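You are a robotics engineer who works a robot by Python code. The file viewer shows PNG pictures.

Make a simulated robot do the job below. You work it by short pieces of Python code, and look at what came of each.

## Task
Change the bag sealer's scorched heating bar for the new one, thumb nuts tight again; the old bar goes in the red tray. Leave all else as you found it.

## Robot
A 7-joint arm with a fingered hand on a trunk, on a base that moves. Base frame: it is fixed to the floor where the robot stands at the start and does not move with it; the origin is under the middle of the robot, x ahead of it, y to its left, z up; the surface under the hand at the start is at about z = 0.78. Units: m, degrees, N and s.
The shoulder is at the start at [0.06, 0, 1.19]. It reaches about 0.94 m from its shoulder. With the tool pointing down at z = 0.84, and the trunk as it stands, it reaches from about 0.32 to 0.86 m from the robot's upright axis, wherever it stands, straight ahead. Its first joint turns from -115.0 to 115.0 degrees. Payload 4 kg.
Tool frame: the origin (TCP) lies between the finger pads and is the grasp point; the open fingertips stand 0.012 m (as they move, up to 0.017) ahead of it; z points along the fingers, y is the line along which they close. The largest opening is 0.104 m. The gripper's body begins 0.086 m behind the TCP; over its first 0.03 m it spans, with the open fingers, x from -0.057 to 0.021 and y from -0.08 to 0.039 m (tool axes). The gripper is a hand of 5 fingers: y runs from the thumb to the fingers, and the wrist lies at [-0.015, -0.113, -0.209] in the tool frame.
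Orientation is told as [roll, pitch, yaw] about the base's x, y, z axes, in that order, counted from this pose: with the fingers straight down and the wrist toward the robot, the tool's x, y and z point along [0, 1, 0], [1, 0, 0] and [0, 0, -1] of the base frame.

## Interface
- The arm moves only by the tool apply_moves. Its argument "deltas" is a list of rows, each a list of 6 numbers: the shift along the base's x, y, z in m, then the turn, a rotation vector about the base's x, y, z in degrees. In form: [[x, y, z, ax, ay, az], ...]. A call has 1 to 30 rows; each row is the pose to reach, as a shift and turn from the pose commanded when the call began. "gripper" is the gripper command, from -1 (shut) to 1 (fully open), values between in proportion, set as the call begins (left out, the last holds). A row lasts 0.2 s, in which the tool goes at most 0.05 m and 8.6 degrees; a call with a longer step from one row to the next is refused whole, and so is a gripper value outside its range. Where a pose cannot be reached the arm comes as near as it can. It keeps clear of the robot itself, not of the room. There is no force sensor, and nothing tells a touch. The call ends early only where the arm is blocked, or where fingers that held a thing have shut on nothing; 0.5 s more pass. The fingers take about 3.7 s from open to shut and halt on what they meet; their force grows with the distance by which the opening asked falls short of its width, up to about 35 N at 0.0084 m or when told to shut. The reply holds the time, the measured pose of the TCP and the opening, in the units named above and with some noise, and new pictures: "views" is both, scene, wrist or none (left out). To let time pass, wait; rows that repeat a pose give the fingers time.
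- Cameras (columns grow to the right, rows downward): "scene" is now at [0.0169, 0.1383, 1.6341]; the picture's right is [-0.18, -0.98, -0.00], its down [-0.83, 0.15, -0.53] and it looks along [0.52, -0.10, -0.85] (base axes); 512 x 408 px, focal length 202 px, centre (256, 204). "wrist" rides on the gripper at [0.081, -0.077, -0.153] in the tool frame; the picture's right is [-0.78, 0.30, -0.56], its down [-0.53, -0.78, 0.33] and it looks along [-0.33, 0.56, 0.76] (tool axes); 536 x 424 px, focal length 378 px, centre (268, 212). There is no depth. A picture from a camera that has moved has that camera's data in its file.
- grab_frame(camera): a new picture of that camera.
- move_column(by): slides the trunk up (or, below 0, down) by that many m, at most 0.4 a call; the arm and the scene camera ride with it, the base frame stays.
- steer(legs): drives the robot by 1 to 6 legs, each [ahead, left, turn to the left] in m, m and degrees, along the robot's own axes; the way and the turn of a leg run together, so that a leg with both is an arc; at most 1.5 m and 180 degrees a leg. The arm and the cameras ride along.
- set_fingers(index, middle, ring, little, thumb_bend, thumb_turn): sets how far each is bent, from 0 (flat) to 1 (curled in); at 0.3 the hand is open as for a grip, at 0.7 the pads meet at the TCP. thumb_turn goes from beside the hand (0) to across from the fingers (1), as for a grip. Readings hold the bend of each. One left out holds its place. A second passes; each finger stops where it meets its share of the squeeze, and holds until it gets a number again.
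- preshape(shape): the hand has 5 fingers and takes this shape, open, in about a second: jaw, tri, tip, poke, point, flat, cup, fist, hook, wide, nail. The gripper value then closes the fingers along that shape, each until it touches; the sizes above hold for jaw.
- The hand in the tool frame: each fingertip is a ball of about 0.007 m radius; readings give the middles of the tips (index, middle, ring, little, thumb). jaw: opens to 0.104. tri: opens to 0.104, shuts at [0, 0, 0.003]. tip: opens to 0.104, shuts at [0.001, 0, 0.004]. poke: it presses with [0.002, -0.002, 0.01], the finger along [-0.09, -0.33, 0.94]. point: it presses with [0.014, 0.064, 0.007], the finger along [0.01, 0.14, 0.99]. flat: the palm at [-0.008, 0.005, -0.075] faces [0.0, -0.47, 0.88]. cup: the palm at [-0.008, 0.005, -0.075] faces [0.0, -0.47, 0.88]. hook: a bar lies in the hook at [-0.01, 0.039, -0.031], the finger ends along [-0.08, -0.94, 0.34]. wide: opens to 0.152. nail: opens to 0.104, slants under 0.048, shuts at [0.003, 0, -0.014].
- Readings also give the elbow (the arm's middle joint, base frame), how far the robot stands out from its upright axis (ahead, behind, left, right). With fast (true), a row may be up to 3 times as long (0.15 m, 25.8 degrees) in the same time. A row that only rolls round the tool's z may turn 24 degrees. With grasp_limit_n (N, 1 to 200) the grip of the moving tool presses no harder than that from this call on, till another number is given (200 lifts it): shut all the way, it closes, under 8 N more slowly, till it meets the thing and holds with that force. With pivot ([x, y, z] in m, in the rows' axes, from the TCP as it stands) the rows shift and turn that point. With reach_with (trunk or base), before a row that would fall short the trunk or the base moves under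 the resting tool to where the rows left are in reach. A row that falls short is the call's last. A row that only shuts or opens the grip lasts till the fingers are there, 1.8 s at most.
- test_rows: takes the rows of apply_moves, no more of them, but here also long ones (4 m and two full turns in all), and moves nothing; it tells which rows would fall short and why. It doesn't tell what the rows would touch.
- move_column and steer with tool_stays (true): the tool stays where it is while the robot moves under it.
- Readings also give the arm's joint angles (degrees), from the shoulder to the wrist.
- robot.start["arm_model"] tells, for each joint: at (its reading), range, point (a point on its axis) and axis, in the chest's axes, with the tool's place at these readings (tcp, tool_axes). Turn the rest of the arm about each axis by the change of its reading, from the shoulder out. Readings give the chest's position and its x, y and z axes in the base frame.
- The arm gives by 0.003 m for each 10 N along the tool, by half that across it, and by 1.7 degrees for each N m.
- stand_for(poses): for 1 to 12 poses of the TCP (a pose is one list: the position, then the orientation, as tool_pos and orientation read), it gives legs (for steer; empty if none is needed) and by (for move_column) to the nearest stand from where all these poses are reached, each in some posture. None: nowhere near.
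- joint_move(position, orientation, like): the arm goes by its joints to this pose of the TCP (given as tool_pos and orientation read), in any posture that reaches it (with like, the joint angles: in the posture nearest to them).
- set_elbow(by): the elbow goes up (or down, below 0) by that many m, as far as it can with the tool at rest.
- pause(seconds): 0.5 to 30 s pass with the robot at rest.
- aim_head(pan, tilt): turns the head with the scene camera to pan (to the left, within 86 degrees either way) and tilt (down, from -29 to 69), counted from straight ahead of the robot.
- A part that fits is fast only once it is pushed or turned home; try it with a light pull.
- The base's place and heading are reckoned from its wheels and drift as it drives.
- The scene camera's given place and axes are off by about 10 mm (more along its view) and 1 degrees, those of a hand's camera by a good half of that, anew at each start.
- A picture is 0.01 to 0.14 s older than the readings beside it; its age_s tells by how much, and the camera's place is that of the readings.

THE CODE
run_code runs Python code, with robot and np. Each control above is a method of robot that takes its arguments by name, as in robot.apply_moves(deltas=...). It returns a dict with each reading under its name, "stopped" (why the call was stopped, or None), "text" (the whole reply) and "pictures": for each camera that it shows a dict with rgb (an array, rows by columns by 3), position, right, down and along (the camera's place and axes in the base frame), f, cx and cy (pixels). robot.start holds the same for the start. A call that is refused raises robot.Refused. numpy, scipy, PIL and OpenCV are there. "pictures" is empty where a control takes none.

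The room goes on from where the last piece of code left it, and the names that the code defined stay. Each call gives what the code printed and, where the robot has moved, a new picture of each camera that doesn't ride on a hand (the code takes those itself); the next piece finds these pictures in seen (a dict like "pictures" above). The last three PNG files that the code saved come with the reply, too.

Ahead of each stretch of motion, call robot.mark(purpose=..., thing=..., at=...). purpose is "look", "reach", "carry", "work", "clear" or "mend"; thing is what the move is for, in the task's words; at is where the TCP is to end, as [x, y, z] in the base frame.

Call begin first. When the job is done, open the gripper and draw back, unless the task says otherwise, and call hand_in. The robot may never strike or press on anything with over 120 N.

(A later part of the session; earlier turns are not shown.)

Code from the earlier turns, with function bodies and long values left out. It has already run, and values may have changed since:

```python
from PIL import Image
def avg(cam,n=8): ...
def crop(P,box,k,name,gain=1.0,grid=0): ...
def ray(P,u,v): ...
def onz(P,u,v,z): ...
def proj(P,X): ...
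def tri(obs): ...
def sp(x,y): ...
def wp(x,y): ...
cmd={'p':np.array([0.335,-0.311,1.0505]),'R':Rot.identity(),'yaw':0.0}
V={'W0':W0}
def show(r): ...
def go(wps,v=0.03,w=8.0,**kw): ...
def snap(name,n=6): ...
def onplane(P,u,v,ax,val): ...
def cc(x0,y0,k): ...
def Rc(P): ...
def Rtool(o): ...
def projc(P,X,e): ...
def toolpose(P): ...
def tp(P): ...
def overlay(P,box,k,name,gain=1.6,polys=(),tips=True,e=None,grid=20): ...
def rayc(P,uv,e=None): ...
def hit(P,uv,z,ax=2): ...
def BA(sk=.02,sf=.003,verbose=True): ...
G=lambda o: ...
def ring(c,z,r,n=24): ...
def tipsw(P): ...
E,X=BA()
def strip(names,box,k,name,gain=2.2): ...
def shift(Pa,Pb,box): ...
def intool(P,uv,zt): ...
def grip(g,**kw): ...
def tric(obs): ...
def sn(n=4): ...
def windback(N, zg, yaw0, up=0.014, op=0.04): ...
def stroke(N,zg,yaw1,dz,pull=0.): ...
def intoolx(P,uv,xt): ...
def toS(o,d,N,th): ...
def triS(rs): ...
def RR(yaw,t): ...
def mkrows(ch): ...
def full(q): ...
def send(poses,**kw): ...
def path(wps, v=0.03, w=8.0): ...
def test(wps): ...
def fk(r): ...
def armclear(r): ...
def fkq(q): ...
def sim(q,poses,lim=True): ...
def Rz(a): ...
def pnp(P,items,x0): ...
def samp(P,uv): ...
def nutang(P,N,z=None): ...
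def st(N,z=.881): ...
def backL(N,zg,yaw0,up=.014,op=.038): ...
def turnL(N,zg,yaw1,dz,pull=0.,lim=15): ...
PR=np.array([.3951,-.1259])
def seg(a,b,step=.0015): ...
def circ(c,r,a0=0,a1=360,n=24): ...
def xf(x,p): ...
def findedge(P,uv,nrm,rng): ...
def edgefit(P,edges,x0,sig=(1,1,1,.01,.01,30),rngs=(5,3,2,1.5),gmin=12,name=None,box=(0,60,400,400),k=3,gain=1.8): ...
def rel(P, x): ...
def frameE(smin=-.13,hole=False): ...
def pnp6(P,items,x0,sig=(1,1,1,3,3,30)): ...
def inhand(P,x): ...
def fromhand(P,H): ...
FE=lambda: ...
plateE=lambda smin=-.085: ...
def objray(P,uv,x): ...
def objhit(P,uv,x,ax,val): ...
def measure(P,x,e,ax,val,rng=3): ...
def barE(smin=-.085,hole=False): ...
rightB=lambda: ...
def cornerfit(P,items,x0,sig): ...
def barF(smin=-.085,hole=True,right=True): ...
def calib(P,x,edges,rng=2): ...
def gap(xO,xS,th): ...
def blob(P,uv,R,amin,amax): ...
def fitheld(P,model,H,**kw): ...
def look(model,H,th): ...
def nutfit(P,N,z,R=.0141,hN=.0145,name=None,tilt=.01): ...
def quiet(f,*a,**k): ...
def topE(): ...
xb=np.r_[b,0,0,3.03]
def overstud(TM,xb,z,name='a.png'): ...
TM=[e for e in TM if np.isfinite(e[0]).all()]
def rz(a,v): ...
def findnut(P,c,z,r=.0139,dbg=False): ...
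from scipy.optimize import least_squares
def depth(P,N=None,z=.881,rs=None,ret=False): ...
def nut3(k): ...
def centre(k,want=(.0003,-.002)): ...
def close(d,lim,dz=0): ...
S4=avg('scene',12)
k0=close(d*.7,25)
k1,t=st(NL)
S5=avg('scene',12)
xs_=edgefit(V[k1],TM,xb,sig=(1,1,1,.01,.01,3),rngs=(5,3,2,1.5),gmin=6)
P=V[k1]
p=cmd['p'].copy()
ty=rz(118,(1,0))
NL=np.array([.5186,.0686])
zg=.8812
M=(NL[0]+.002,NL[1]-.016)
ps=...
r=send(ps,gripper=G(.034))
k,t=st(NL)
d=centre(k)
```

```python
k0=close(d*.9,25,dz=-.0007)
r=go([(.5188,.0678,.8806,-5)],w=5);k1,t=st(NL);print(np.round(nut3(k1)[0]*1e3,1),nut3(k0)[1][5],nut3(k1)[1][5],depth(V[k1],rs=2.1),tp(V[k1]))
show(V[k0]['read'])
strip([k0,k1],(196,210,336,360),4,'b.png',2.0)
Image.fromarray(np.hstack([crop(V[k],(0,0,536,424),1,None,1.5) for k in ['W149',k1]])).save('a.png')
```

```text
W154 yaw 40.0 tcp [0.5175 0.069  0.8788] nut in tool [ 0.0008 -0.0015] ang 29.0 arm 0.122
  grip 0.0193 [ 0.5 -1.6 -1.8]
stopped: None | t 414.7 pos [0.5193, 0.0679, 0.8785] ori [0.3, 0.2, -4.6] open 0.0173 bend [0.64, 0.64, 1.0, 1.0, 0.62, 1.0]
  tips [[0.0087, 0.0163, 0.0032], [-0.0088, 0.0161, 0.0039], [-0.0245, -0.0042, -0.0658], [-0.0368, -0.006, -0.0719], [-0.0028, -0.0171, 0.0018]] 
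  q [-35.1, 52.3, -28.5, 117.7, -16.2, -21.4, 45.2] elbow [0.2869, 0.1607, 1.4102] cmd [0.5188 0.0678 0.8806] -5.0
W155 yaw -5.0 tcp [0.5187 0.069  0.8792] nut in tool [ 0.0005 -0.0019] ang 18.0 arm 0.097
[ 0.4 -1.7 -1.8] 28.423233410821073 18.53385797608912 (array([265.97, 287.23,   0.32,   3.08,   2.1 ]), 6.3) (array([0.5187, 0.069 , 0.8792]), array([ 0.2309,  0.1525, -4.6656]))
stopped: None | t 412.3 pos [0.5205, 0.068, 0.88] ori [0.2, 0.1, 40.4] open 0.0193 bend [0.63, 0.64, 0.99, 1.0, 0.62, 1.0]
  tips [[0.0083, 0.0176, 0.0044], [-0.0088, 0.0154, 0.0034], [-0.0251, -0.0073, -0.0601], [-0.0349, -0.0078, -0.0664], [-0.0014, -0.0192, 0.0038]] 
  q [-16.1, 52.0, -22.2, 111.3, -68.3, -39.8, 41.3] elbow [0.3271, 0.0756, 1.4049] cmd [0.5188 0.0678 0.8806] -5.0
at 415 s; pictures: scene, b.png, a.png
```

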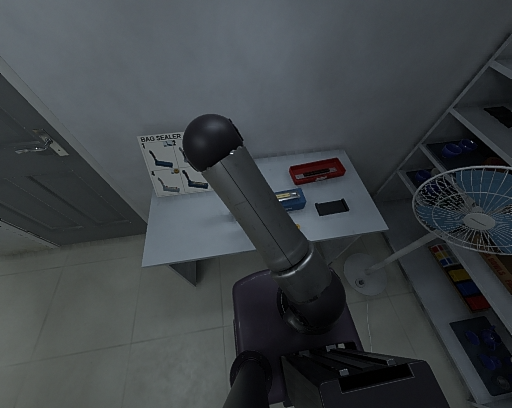

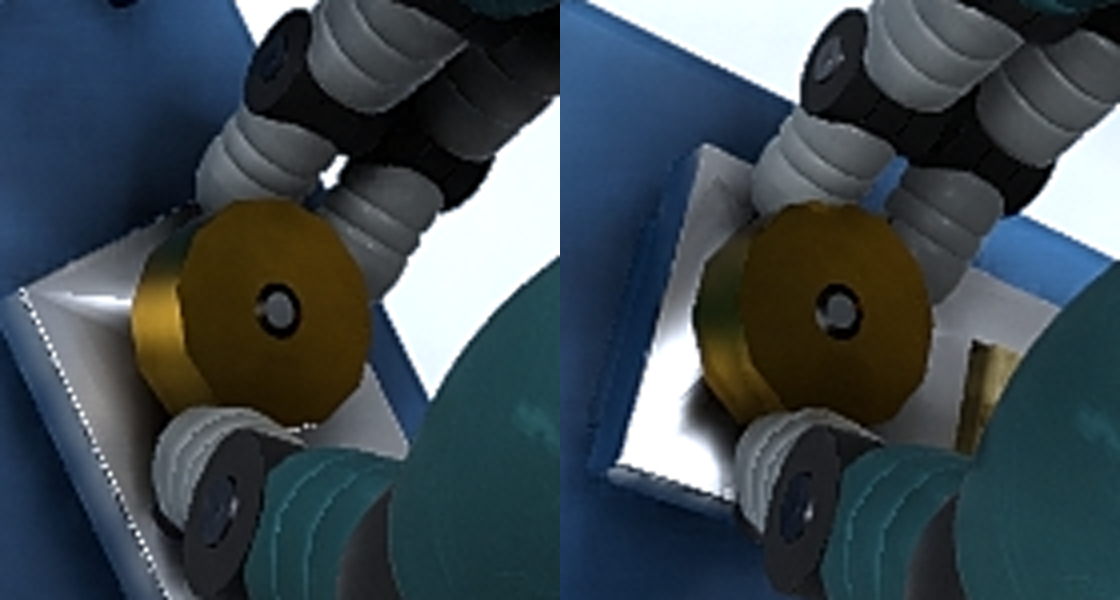

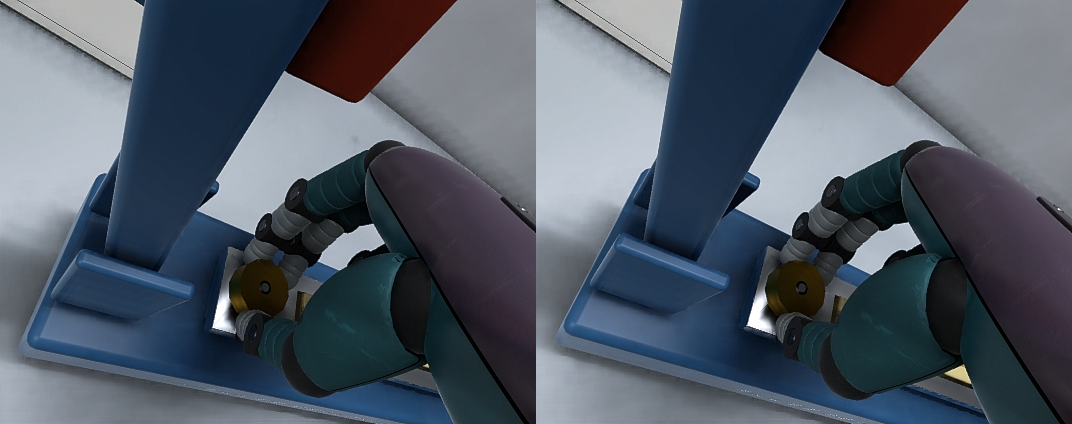

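```python
def depth2(k,N=None,z=.881):
    P=V[k];N=toolpose(P)[0] if N is None else N
    xn=quiet(nutfit,P,N,z,hN=.011);c=xn[:3];uv=projc(P,c,E)
    J=np.stack([(projc(P,c+1e-3*e,E)-uv) for e in np.eye(3)],1);Ji=np.linalg.inv(J[:,:2])
    g=np.arange(-9,10);U=np.round(uv)+np.stack(np.meshgrid(g,g),-1).reshape(-1,2)
    a=(U-uv)@Ji.T;cam=(P['position']-c)[:2];cam/=np.linalg.norm(cam);ra=np.linalg.norm(a,axis=1)
    U=U[(ra<4.6)&~((a@cam>.35*ra)&(ra>1.3))]
    I=P['rgb'][U[:,1].astype(int),U[:,0].astype(int)].astype(float)
    sg=lambda x,s:1/(1+np.exp(-np.clip(x/s,-50,50)))
    def f(x):
        a=(U-x[:2])@Ji.T;b=(U-x[:2]+J[:,2]*x[2])@Ji.T
        mb=sg(3.22-np.linalg.norm(a,axis=1),.13);ms=sg(2.1-np.linalg.norm(b,axis=1),.13)
        B=np.stack([1-mb,(1-mb)*a[:,0],(1-mb)*a[:,1],mb*ms,mb*(1-ms)],1)
        return (B@np.linalg.lstsq(B,I,rcond=None)[0]-I).ravel()
    s=least_squares(f,[*uv,0.],loss='soft_l1',f_scale=3)
    return round(s.x[2],2),round(xn[5]%30,1),np.round(s.x[:2],1)
ims=[]
for k in ['W4','W5','W6','W33','W34','W35','W36','W37','W38','W39','W40','W41','W42','W43','W44']+['W%d'%i for i in range(139,156)]:
    try:
        N=(.518,.068) if int(k[1:])>=33 else (.515,-.139)
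        o=depth2(k,N);print(k,V[k]['cmd'][1],V[k]['read']['time'],V[k]['read']['orientation'],V[k]['read']['opening'],o)
        if k in('W5','W35','W36','W37','W149','W153','W154','W155'):u,v=o[2].astype(int);ims.append(crop(V[k],(u-12,v-12,u+13,v+13),12,None,2))
    except Exception as e: print(k,e)
Image.fromarray(np.vstack([np.hstack(ims[:4]),np.hstack(ims[4:8])])).save('a.png')
```

```text
W4 -120.0 9.3 [0.0, 0.3, -120.2] 0.0467 (np.float64(0.02), np.float64(0.2), array([256.6, 289.7]))
W5 -120.0 13.0 [0.2, 0.4, -120.1] 0.0204 (np.float64(-0.03), np.float64(2.8), array([266.9, 284.5]))
W6 0.0 16.6 [0.0, 0.1, 0.1] 0.0196 (np.float64(0.35), np.float64(3.4), array([266.9, 282.7]))
W33 -3.0 99.0 [-2.7, -7.1, -3.2] 0.0417 (np.float64(-0.01), np.float64(2.6), array([230.7, 277.9]))
W34 -3.0 100.6 [-3.1, -7.1, -3.1] 0.0417 (np.float64(-0.15), np.float64(3.2), array([232.2, 279. ]))
W35 -8.0 102.3 [-3.2, -7.0, -7.9] 0.0417 (np.float64(-0.02), np.float64(3.5), array([247.6, 293. ]))
W36 -8.0 105.1 [-2.9, -6.7, -7.8] 0.0188 (np.float64(-0.08), np.float64(2.7), array([267.8, 284.3]))
W37 45.0 107.2 [-2.5, -6.7, 45.1] 0.0179 (np.float64(0.13), np.float64(26.9), array([279.8, 293.2]))
W38 -5.0 110.6 [0.0, 0.2, -5.1] 0.0406 (np.float64(0.22), np.float64(28.5), array([249.8, 287.2]))
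W39 -8.0 113.7 [-0.2, 0.2, -8.1] 0.0191 (np.float64(0.2), np.float64(26.2), array([266.4, 282.6]))
W40 30.0 115.5 [-0.5, 0.0, 29.1] 0.0191 (np.float64(0.28), np.float64(16.8), array([259.2, 279.6]))
W41 30.0 115.5 [-0.5, 0.0, 29.1] 0.0191 (np.float64(0.3), np.float64(16.5), array([259.2, 279.6]))
W42 18.0 118.1 [-2.0, -6.9, 17.9] 0.0363 (np.float64(0.29), np.float64(23.7), array([267. , 284.5]))
W43 18.0 119.6 [-2.0, -6.8, 17.9] 0.0207 (np.float64(0.31), np.float64(23.7), array([267.8, 285.2]))
W44 58.0 121.6 [-1.5, -6.8, 57.5] 0.0216 (np.float64(0.56), np.float64(27.6), array([281.1, 291. ]))
W139 -8.0 371.4 [0.1, -0.2, -8.1] 0.0169 (np.float64(0.9), np.float64(0.5), array([275.7, 293.4]))
W140 158.0 376.2 [-0.1, 0.2, 157.8] 0.0379 (np.float64(0.56), np.float64(2.4), array([266.2, 290. ]))
W141 158.0 377.8 [-0.1, 0.2, 157.7] 0.0183 (np.float64(0.67), np.float64(2.1), array([263.6, 287.9]))
W142 -8.0 382.4 [0.2, 0.1, -8.3] 0.0177 (np.float64(0.38), np.float64(19.6), array([263.5, 285.7]))
W143 158.0 386.9 [-0.1, -0.1, 158.1] 0.039 (np.float64(0.21), np.float64(19.3), array([264.1, 289.6]))
W144 158.0 389.3 [-0.1, -0.1, 158.1] 0.0161 (np.float64(0.2), np.float64(18.7), array([265.9, 286.6]))
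W145 88.0 392.0 [-0.8, 0.1, 89.0] 0.0152 (np.float64(0.23), np.float64(8.1), array([267.7, 288. ]))
W146 75.0 393.1 [-1.0, -1.3, 76.1] 0.014 (np.float64(0.03), np.float64(22.7), array([264.8, 285.7]))
W147 50.0 394.7 [0.0, 0.0, 49.7] 0.015 (np.float64(0.03), np.float64(25.1), array([263.1, 286.3]))
W148 10.0 396.9 [0.0, 0.0, 10.1] 0.0148 (np.float64(-0.1), np.float64(21.1), array([264.6, 286.9]))
W149 -8.0 398.2 [-0.2, 0.1, -8.2] 0.0149 (np.float64(-0.12), np.float64(0.8), array([264.8, 287. ]))
W150 158.0 403.1 [0.0, 0.1, 157.9] 0.0379 (np.float64(-0.22), np.float64(0.1), array([266. , 287.3]))
W151 158.0 405.0 [0.0, 0.1, 157.9] 0.0167 (np.float64(-0.28), np.float64(2.5), array([267.5, 287.9]))
W152 118.0 407.2 [-1.4, -1.4, 120.3] 0.0124 (np.float64(-0.04), np.float64(26.6), array([274.4, 289.1]))
W153 40.0 410.8 [0.2, 0.1, 40.3] 0.0354 (np.float64(-0.24), np.float64(28.8), array([266.8, 290.3]))
W154 40.0 412.3 [0.2, 0.1, 40.4] 0.0193 (np.float64(-0.21), np.float64(28.5), array([265.1, 287.1]))
W155 -5.0 414.7 [0.3, 0.2, -4.6] 0.0173 (np.float64(-0.29), np.float64(18.6), array([265.4, 287.4]))
at 415 s; pictures: a.png
```

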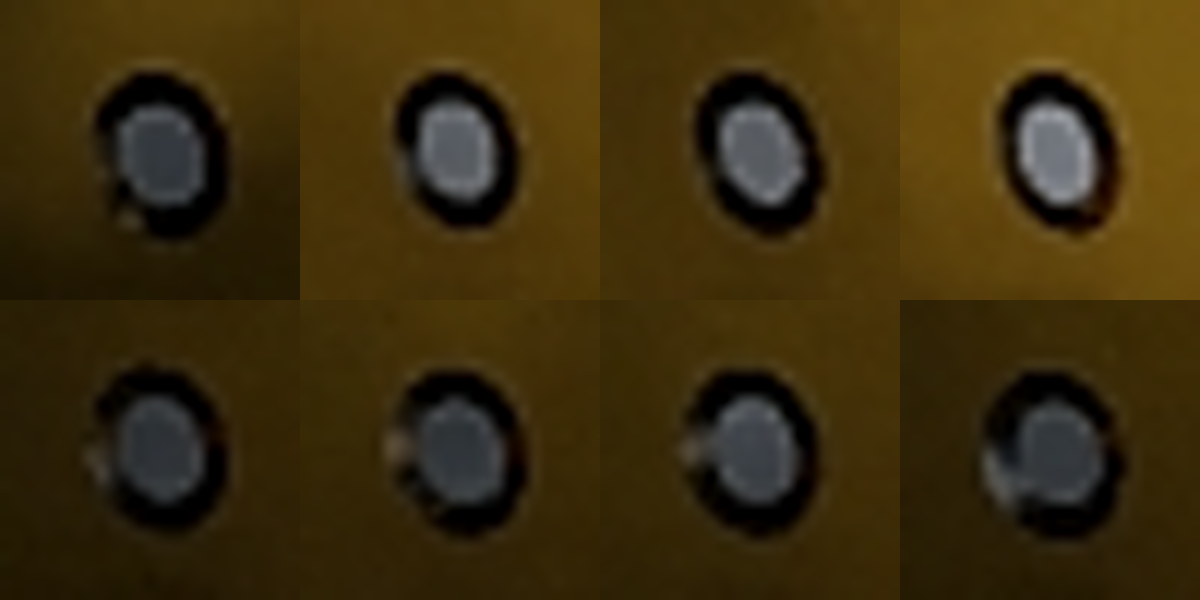

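```python
r=go([(.5188,.0678,.8806,-9.5)],w=4.5);k2,t=st(NL);print(np.round(nut3(k2)[0]*1e3,1),nut3(k2)[1][5],depth2(k2),tp(V[k2]))
strip([k1,k2],(196,210,336,360),4,'b.png',2.0)
```

```text
stopped: None | t 415.5 pos [0.5191, 0.068, 0.8786] ori [0.0, 0.2, -9.1] open 0.0173 bend [0.64, 0.64, 1.0, 1.0, 0.62, 1.0]
  tips [[0.0087, 0.0163, 0.0032], [-0.0088, 0.0161, 0.0039], [-0.0245, -0.0042, -0.0658], [-0.0368, -0.006, -0.0719], [-0.0022, -0.0182, 0.0026]] 
  q [-38.0, 52.9, -30.1, 117.3, -11.4, -18.7, 46.5] elbow [0.2803, 0.1739, 1.404] cmd [0.5188 0.0678 0.8806] -9.5
W156 yaw -9.5 tcp [0.5182 0.0677 0.8787] nut in tool [ 0.0007 -0.0019] ang 14.0 arm 0.092
[ 0.4 -1.6 -1.8] 14.320036845334657 (np.float64(-0.29), np.float64(14.3), array([265.3, 287.3])) (array([0.5182, 0.0677, 0.8787]), array([ 0.1001,  0.2417, -9.1566]))
at 416 s; pictures: scene, b.png
```

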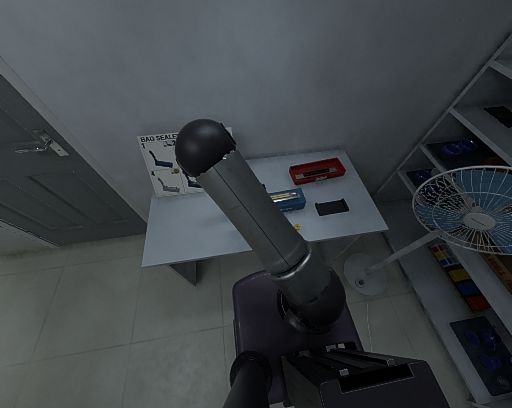

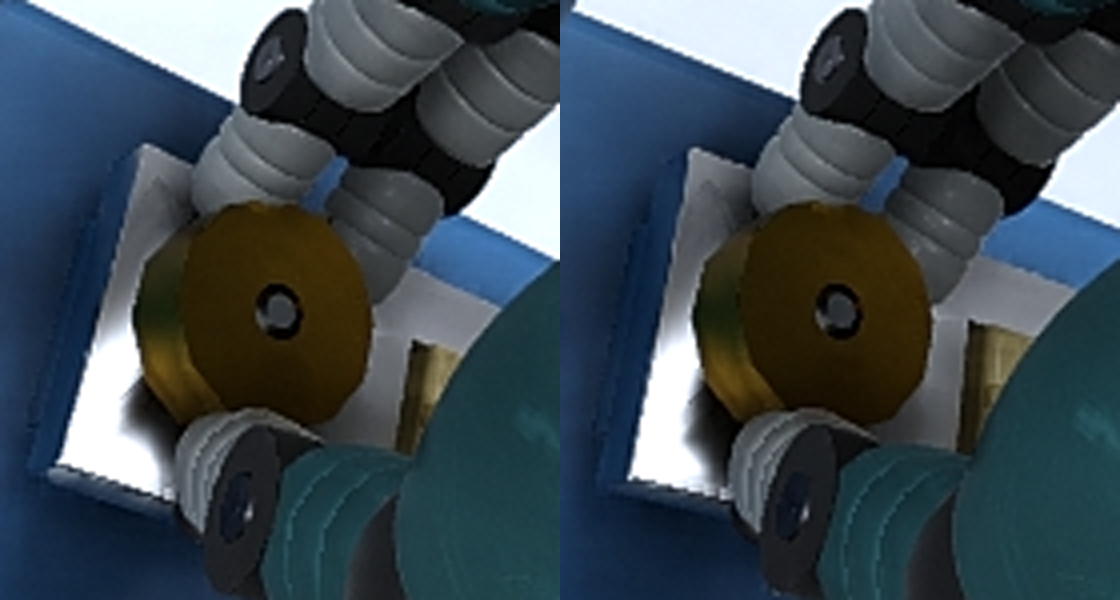

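```python
def backS(N,zg,yaw0,op=.034,up=.013):
    y=cmd['yaw'];ps=[(*cmd['p'],y),(*N,zg+up*.5,y),(*N,zg+up,y+6)]
    n=int(np.ceil((yaw0-y-12)/20));ps+=[(*N,zg+up,a) for a in np.linspace(y+6,yaw0-6,n+1)[1:]]
    ps+=[(*N,zg+up*.7,yaw0),(*N,zg+up*.3,yaw0),(*N,zg,yaw0)]
    r=send(ps,gripper=G(op));show(r);assert not r['stopped']
    k,t=st(N);print(depth2(k));return k
NL=np.array([.5194,.0680])
k=backS(NL,.8807,44);d=centre(k);assert np.linalg.norm(d)<.003
k0=close(d*.8,25)
r=go([(.5190,.0679,.8806,20)],w=5);k1,t=st(NL);print(np.round(nut3(k1)[0]*1e3,1),depth2(k0),depth2(k1),tp(V[k0]),tp(V[k1]))
show(V[k0]['read'])
strip([k0,k1],(196,210,336,360),4,'b.png',2.0)
```

```text
stopped: None | t 418.5 pos [0.5188, 0.0688, 0.8798] ori [-0.3, 0.3, 44.1] open 0.0357 bend [0.57, 0.57, 0.95, 0.96, 0.56, 1.0]
  tips [[0.0093, 0.0246, 0.0038], [-0.0095, 0.0238, 0.0035], [-0.0254, -0.0068, -0.0563], [-0.0371, -0.0099, -0.0619], [-0.0006, -0.0243, 0.0026]] 
  q [-11.8, 51.1, -17.7, 110.4, -72.9, -38.0, 39.4] elbow [0.3255, 0.0577, 1.4095] cmd [0.5194 0.068  0.8807] 44.0
W157 yaw 44.0 tcp [0.5172 0.0695 0.88  ] nut in tool [ 0.0001 -0.0022] ang 14.0 arm 0.122
(np.float64(-0.06), np.float64(12.6), array([266. , 289.1]))
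  nut3 [-0.4 -2.  -1.4] shift [ 0.5 -0.5  0. ]
W158 yaw 44.0 tcp [0.5196 0.0689 0.8798] nut in tool [ 0.0003 -0.0025] ang 13.0 arm 0.123
  grip 0.0185 [ 0.  -2.3 -1.6]
stopped: None | t 422.3 pos [0.5188, 0.0695, 0.8791] ori [0.0, 0.2, 20.4] open 0.0163 bend [0.65, 0.65, 1.0, 1.0, 0.62, 1.0]
  tips [[0.0104, 0.0142, 0.0045], [-0.0123, 0.0135, 0.0024], [-0.0243, -0.0049, -0.0648], [-0.0367, -0.0061, -0.0714], [-0.0024, -0.0177, 0.0021]] 
  q [-19.1, 49.8, -19.1, 116.2, -43.0, -29.8, 36.9] elbow [0.3097, 0.0894, 1.417] cmd [0.519  0.0679 0.8806] 20.0
W159 yaw 20.0 tcp [0.5176 0.0689 0.8796] nut in tool [-0.0011 -0.0017] ang 9.0 arm 0.112
[-1.5 -1.5 -1.6] (np.float64(-0.33), np.float64(13.0), array([265.5, 289.2])) (np.float64(-0.29), np.float64(10.3), array([268.3, 288.9])) (array([0.5196, 0.0689, 0.8798]), array([-0.1803,  0.2722, 44.2316])) (array([0.5176, 0.0689, 0.8796]), array([ 0.0908,  0.3039, 20.3253]))
stopped: None | t 420.7 pos [0.5192, 0.069, 0.879] ori [-0.3, 0.2, 44.1] open 0.0185 bend [0.64, 0.65, 1.0, 1.0, 0.62, 1.0]
  tips [[0.0097, 0.0155, 0.0033], [-0.0083, 0.0139, 0.0028], [-0.0256, -0.0057, -0.0644], [-0.0371, -0.0061, -0.0686], [-0.001, -0.0197, 0.0022]] 
  q [-11.7, 51.2, -17.7, 110.3, -72.9, -38.1, 39.3] elbow [0.3271, 0.057, 1.4117] cmd [0.519  0.0679 0.8806] 20.0
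at 422 s; pictures: scene, b.png
```

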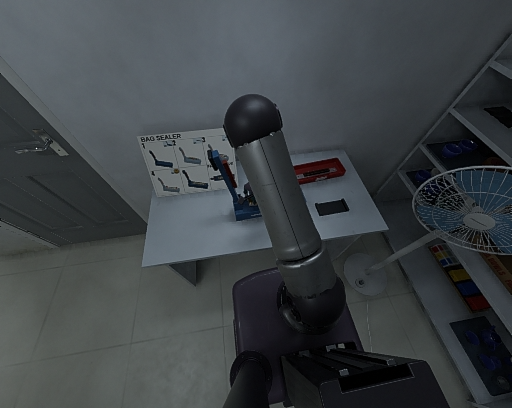

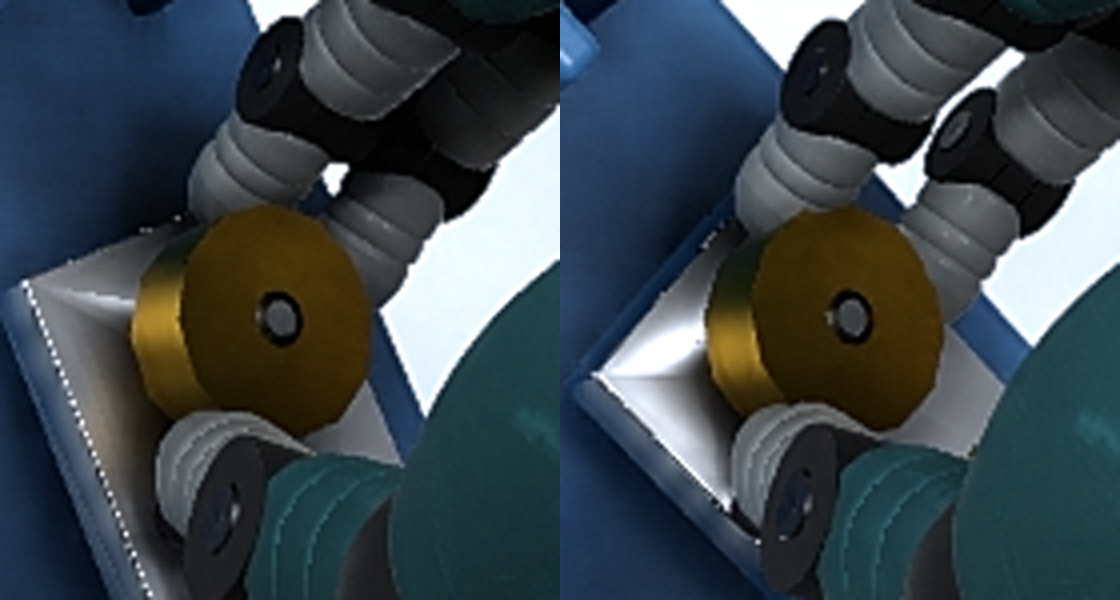

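```python
r=go([(.5190,.0682,.8806,8)],w=4);k2,t=st(NL);print(np.round(nut3(k2)[0]*1e3,1),depth2(k2),tp(V[k2]))
strip([k1,k2],(196,210,336,360),4,'b.png',2.0)
```

```text
stopped: None | t 423.5 pos [0.5189, 0.0699, 0.8791] ori [0.1, 0.1, 8.5] open 0.0166 bend [0.65, 0.65, 1.0, 1.0, 0.62, 1.0]
  tips [[0.0108, 0.0145, 0.0025], [-0.0107, 0.0139, 0.0032], [-0.0243, -0.0049, -0.0648], [-0.0367, -0.0061, -0.0714], [-0.0024, -0.0177, 0.0021]] 
  q [-25.5, 50.3, -22.1, 117.5, -28.1, -26.3, 37.9] elbow [0.3037, 0.1163, 1.414] cmd [0.519  0.0682 0.8806] 8.0
W160 yaw 8.0 tcp [0.5169 0.0688 0.8792] nut in tool [-0.0015 -0.0018] ang 3.0 arm 0.104
[-1.8 -1.4 -1.6] (np.float64(-0.33), np.float64(3.4), array([268.8, 289.1])) (array([0.5169, 0.0688, 0.8792]), array([0.189 , 0.1943, 8.465 ]))
at 423 s; pictures: scene, b.png
```

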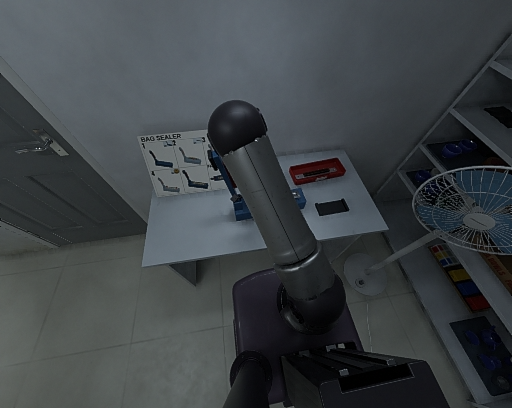

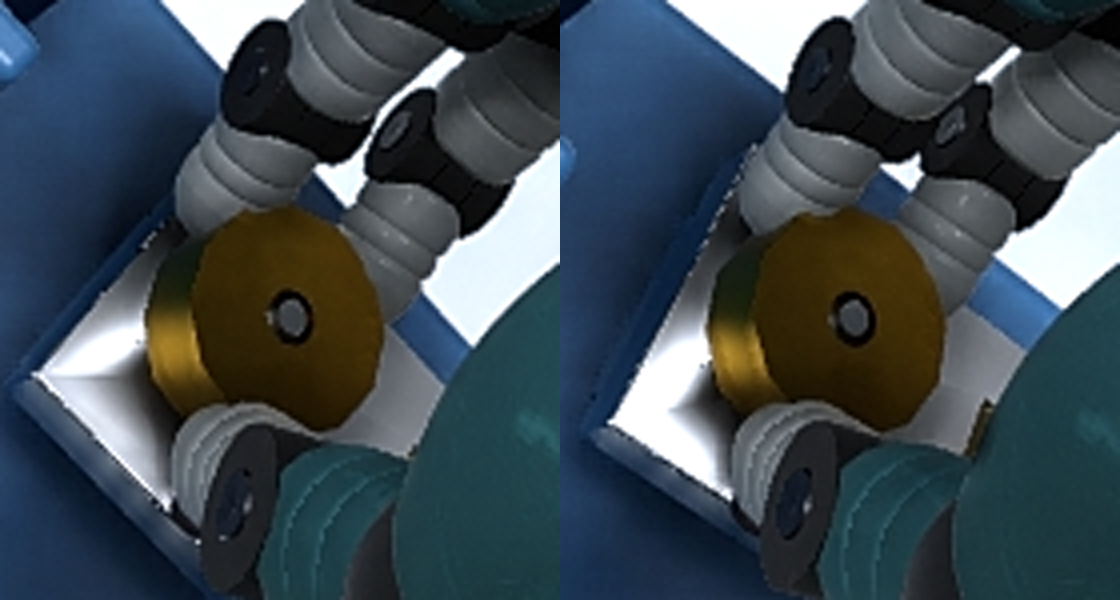

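```python
r=go([(.5190,.0684,.8806,-9)],w=4.3);k3,t=st(NL);print(np.round(nut3(k3)[0]*1e3,1),depth2(k3),tp(V[k3]))
strip([k2,k3],(196,210,336,360),4,'b.png',2.0)
Image.fromarray(np.hstack([crop(V[k],(0,0,536,424),1,None,1.5) for k in ['W156',k3]])).save('a.png')
```

```text
stopped: None | t 424.7 pos [0.5198, 0.0709, 0.8796] ori [0.1, 0.2, -8.3] open 0.0163 bend [0.66, 0.65, 1.0, 1.0, 0.62, 1.0]
  tips [[0.01, 0.0127, 0.0028], [-0.0105, 0.0152, 0.003], [-0.0243, -0.0049, -0.0648], [-0.0367, -0.0061, -0.0714], [-0.0013, -0.0191, 0.0019]] 
  q [-35.7, 52.1, -27.6, 117.2, -9.1, -18.8, 42.1] elbow [0.2839, 0.1596, 1.4079] cmd [0.519  0.0684 0.8806] -9.0
W161 yaw -9.0 tcp [0.5185 0.0714 0.8784] nut in tool [-0.0025 -0.002 ] ang 23.0 arm 0.091
[-2.6 -1.9 -1.9] (np.float64(-0.59), np.float64(24.0), array([270. , 290.8])) (array([0.5185, 0.0714, 0.8784]), array([ 0.3147,  0.3329, -8.1859]))
at 425 s; pictures: scene, b.png, a.png
```

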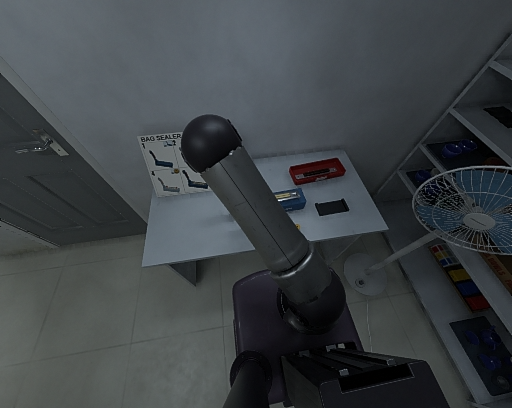

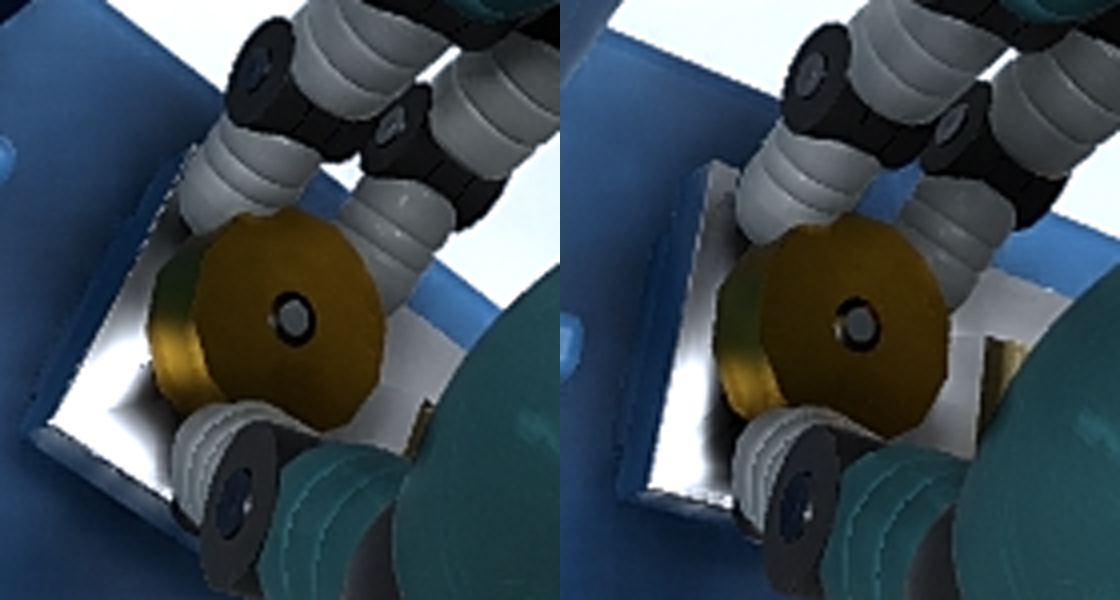

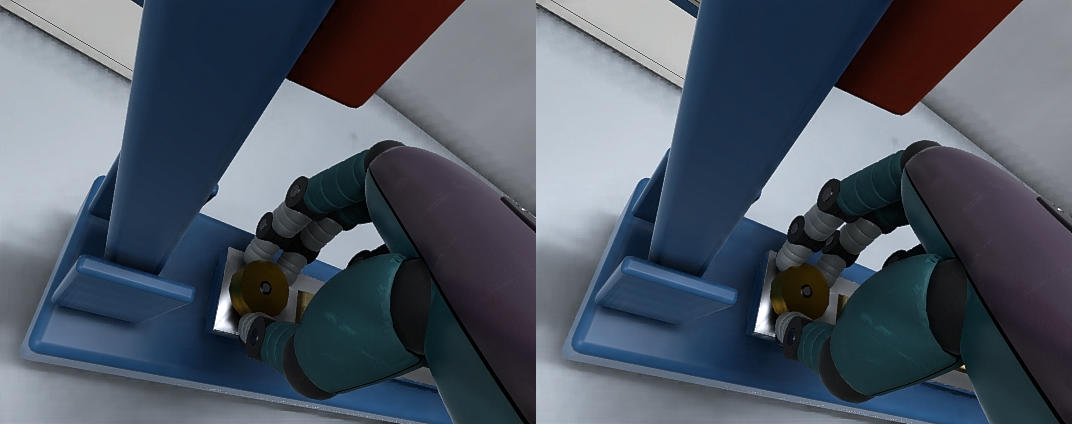

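```python
robot.mark(purpose="clear",thing="left thumb nut",at=[0.519,0.0684,0.8806])
r=grip(G(.042));kL,t=st(NL);print(depth2(kL))
robot.mark(purpose="reach",thing="right thumb nut",at=[0.3951,-0.1259,0.793])
wps=[(.518,.066,.902,-4,.012),(.47,-.02,.912,35,.03),(.402,-.116,.865,70,.03),(.3951,-.1259,.835,80,.02),(.3951,-.1259,.812,80,.012)]
r=go(wps)
k=sn(8);P=V[k];p=toolpose(P)[0]
xn=nutfit(P,PR,.794,hN=.011,name='b.png');print(p,xn,(xn[:3]-p)*1e3,hit(P,findnut(P,PR,.794),.794))
Image.fromarray(crop(P,(0,0,536,424),2,None,1.3)).save('a.png')
```

```text
stopped: None | t 426.4 pos [0.5195, 0.0688, 0.8807] ori [0.0, 0.2, -9.0] open 0.0435 bend [0.54, 0.54, 0.96, 0.97, 0.52, 1.0]
  tips [[0.0092, 0.0281, 0.005], [-0.0089, 0.0271, 0.0044], [-0.0253, -0.0065, -0.0564], [-0.0369, -0.008, -0.0633], [-0.0007, -0.0297, 0.0018]] 
  q [-36.3, 52.1, -28.1, 117.2, -8.4, -18.4, 42.3] elbow [0.2836, 0.1637, 1.4041] cmd [0.519  0.0684 0.8806] -9.0
W162 yaw -9.0 tcp [0.5191 0.0691 0.8796] nut in tool [-0.0008 -0.0025] ang 24.0 arm 0.091
(np.float64(0.02), np.float64(23.2), array([267.5, 289.9]))
stopped: None | t 430.4 pos [0.394, -0.1267, 0.8114] ori [0.0, 0.1, 79.9] open 0.0435 bend [0.54, 0.54, 0.95, 0.96, 0.52, 1.0]
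  tips [[0.0092, 0.0281, 0.005], [-0.0089, 0.0271, 0.0044], [-0.0249, -0.0067, -0.0546], [-0.0359, -0.0071, -0.0618], [-0.0007, -0.0297, 0.0018]] 
  q [15.5, 65.8, -25.0, 102.1, -108.9, -62.8, 8.4] elbow [0.37, -0.0838, 1.3348] cmd [ 0.3951 -0.1259  0.812 ] 80.0
fit [ 0.3953 -0.1268  0.7947 -0.0001  0.      3.0697] | edges [(5, 0.1, 0.11), (5, 0.1, 0.06), (5, 0.1, 0.05), (5, -0.1, 0.08), (5, 0.0, 0.13), (5, 0.0, 0.1), (5, -0.1, 0.08), (5, 0.0, 0.1), (5, 0.0, 0.12), (5, -0.21, 0.08), (5, 0.09, 0.1), (16, -0.1, 0.12)]
[ 0.3931 -0.127   0.8113] [ 0.3953 -0.1268  0.7947 -0.0001  0.      3.0697] [  2.1991   0.1678 -16.6021] [ 0.3954 -0.1268  0.794 ]
at 430 s; pictures: scene, b.png, a.png
```

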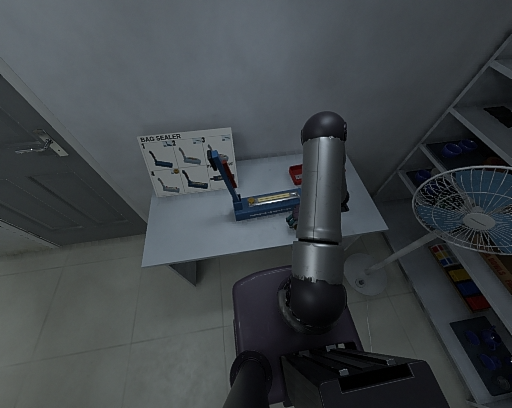

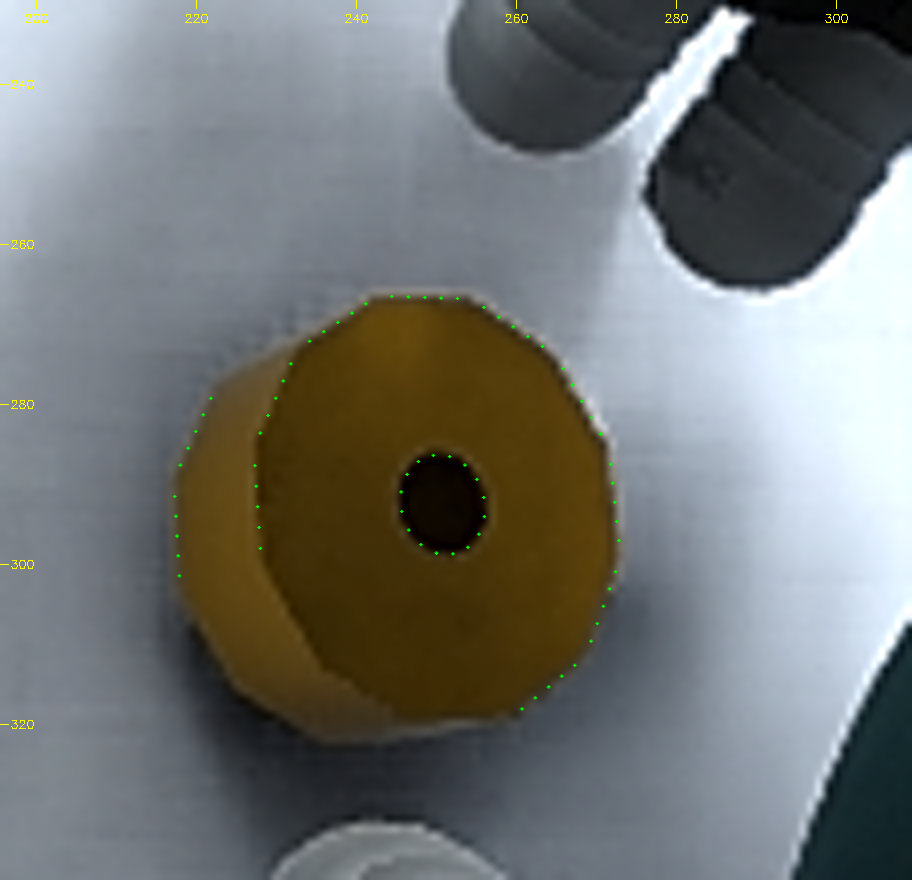

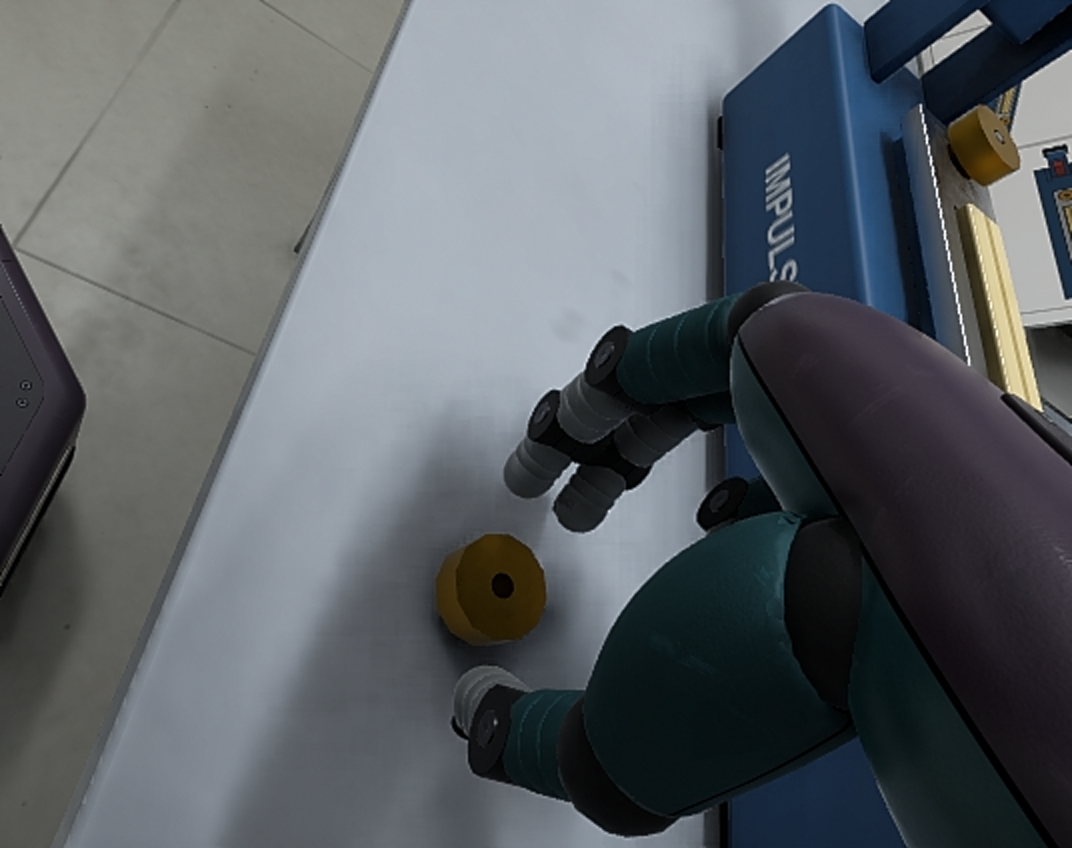

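```python
kH=k;xnH=xn.copy();ims=[]
for kk in ['W36','W150','W156','W157','W158','W160','W161','W162']:
    o=depth2(kk,(.518,.068));u,v=np.round(o[2]).astype(int);ims.append(crop(V[kk],(u-12,v-12,u+13,v+13),12,None,3.5 if kk not in('W36','W150') else 1.5));print(kk,o)
Image.fromarray(np.vstack([np.hstack(ims[:4]),np.hstack(ims[4:8])])).save('a.png')
Image.fromarray(crop(V[kH],(430,30,536,130),10,None,2)).save('b.png')
```

```text
W36 (np.float64(-0.08), np.float64(2.7), array([267.8, 284.3]))
W150 (np.float64(-0.22), np.float64(0.1), array([266. , 287.3]))
W156 (np.float64(-0.29), np.float64(14.2), array([265.3, 287.3]))
W157 (np.float64(-0.06), np.float64(12.6), array([266. , 289.1]))
W158 (np.float64(-0.33), np.float64(13.1), array([265.5, 289.2]))
W160 (np.float64(-0.33), np.float64(3.4), array([268.8, 289.1]))
W161 (np.float64(-0.59), np.float64(24.0), array([270. , 290.8]))
W162 (np.float64(0.02), np.float64(23.1), array([267.5, 289.9]))
at 430 s; pictures: a.png, b.png
```

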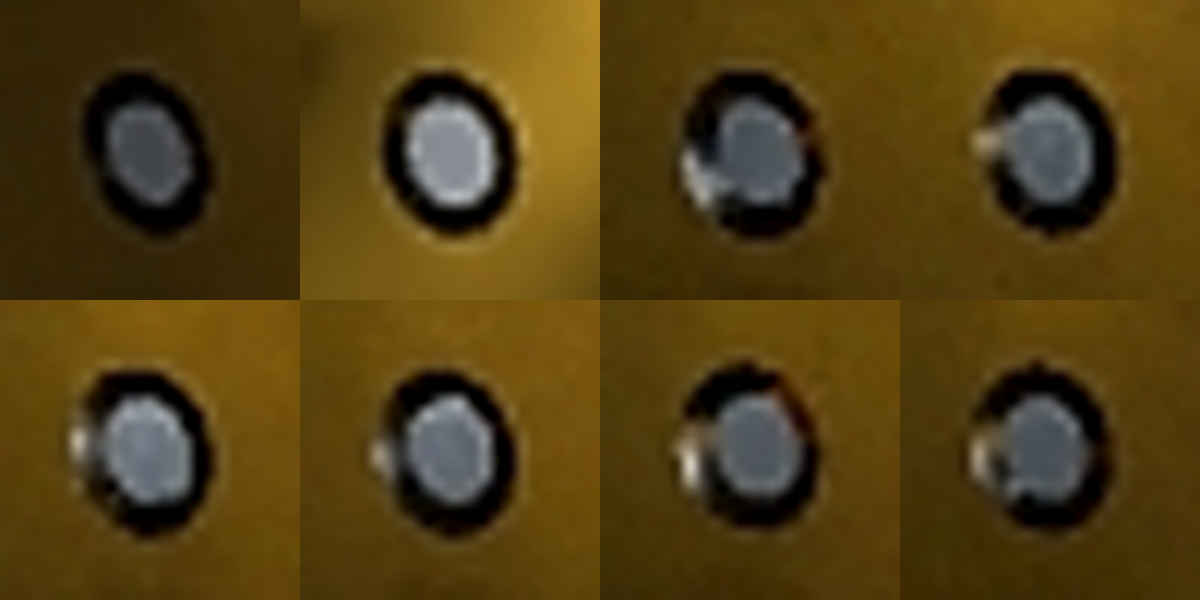

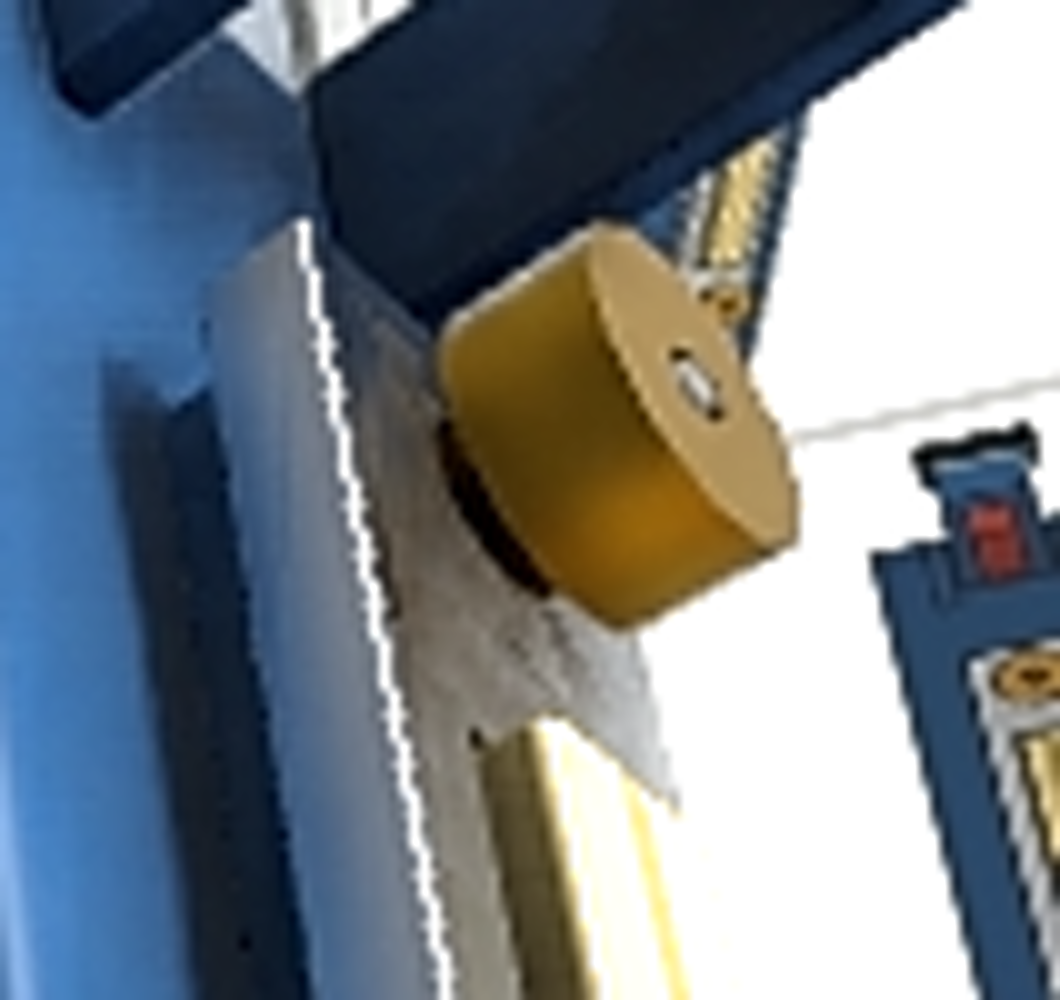

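```python
r=go([(.3971,-.1246,.803,80,.009),(.3971,-.1246,.7935,80,.005)])
def nut3(k):
    P=V[k];p,R=toolpose(P);xn=quiet(nutfit,P,p,p[2]+.001,hN=.011);return R.T@(xn[:3]-p),xn
k=sn(6);d=centre(k,(0.,-.0015));assert np.linalg.norm(d)<.004
q=(cmd['p'][0]+d[0]*.8,cmd['p'][1]+d[1]*.8,cmd['p'][2],80)
r=send([q]*6,gripper=-1,grasp_limit_n=15);show(r)
k0=sn(6);print(np.round(nut3(k0)[0]*1e3,1))
P=V[k0];p=toolpose(P)[0];print(nutfit(P,p,p[2]+.001,hN=.011,tilt=5,name='a.png'))
strip([k,k0],(196,210,336,360),4,'b.png',2.0)
```

```text
stopped: None | t 431.5 pos [0.3986, -0.1268, 0.7931] ori [0.0, 0.0, 79.9] open 0.0435 bend [0.54, 0.54, 0.95, 0.96, 0.52, 1.0]
  tips [[0.0092, 0.0281, 0.005], [-0.0089, 0.0271, 0.0044], [-0.0249, -0.0067, -0.0546], [-0.0359, -0.0071, -0.0618], [-0.0007, -0.0297, 0.0018]] 
  q [15.9, 68.7, -24.0, 100.0, -107.7, -62.0, 8.0] elbow [0.3746, -0.0906, 1.3191] cmd [ 0.3971 -0.1246  0.7935] 80.0
  nut3 [ 1.7 -1.2 -2.4] shift [-1.6  0.6  0. ]
stopped: None | t 434.2 pos [0.3959, -0.1244, 0.7916] ori [0.0, 0.1, 79.9] open 0.0185 bend [0.64, 0.66, 1.0, 1.0, 0.61, 1.0]
  tips [[0.0089, 0.0151, 0.0042], [-0.008, 0.0126, 0.0037], [-0.0249, -0.0061, -0.0649], [-0.0367, -0.0062, -0.0701], [0.0, -0.0188, 0.0035]] 
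  q [15.8, 68.6, -23.9, 100.4, -107.5, -61.8, 7.7] elbow [0.3746, -0.0906, 1.3191] cmd [ 0.3958 -0.1241  0.7935] 80.0
[ 1.4 -3.2 -2.5]
fit [ 0.3924 -0.127   0.7936  0.1202  1.228  28.1376] | edges [(5, -0.01, 0.1), (5, -0.01, 0.17), (5, -0.1, 0.2), (5, -0.28, 0.39), (5, 0.11, 0.17), (5, 0.11, 0.08), (5, 0.02, 0.08), (5, -0.0, 0.05), (5, 0.01, 0.06), (5, 0.08, 0.07), (5, 0.11, 0.31), (5, -0.01, 0.26), (16, -0.2, 0.09)]
[ 0.3924 -0.127   0.7936  0.1202  1.228  28.1376]
at 434 s; pictures: scene, a.png, b.png
```

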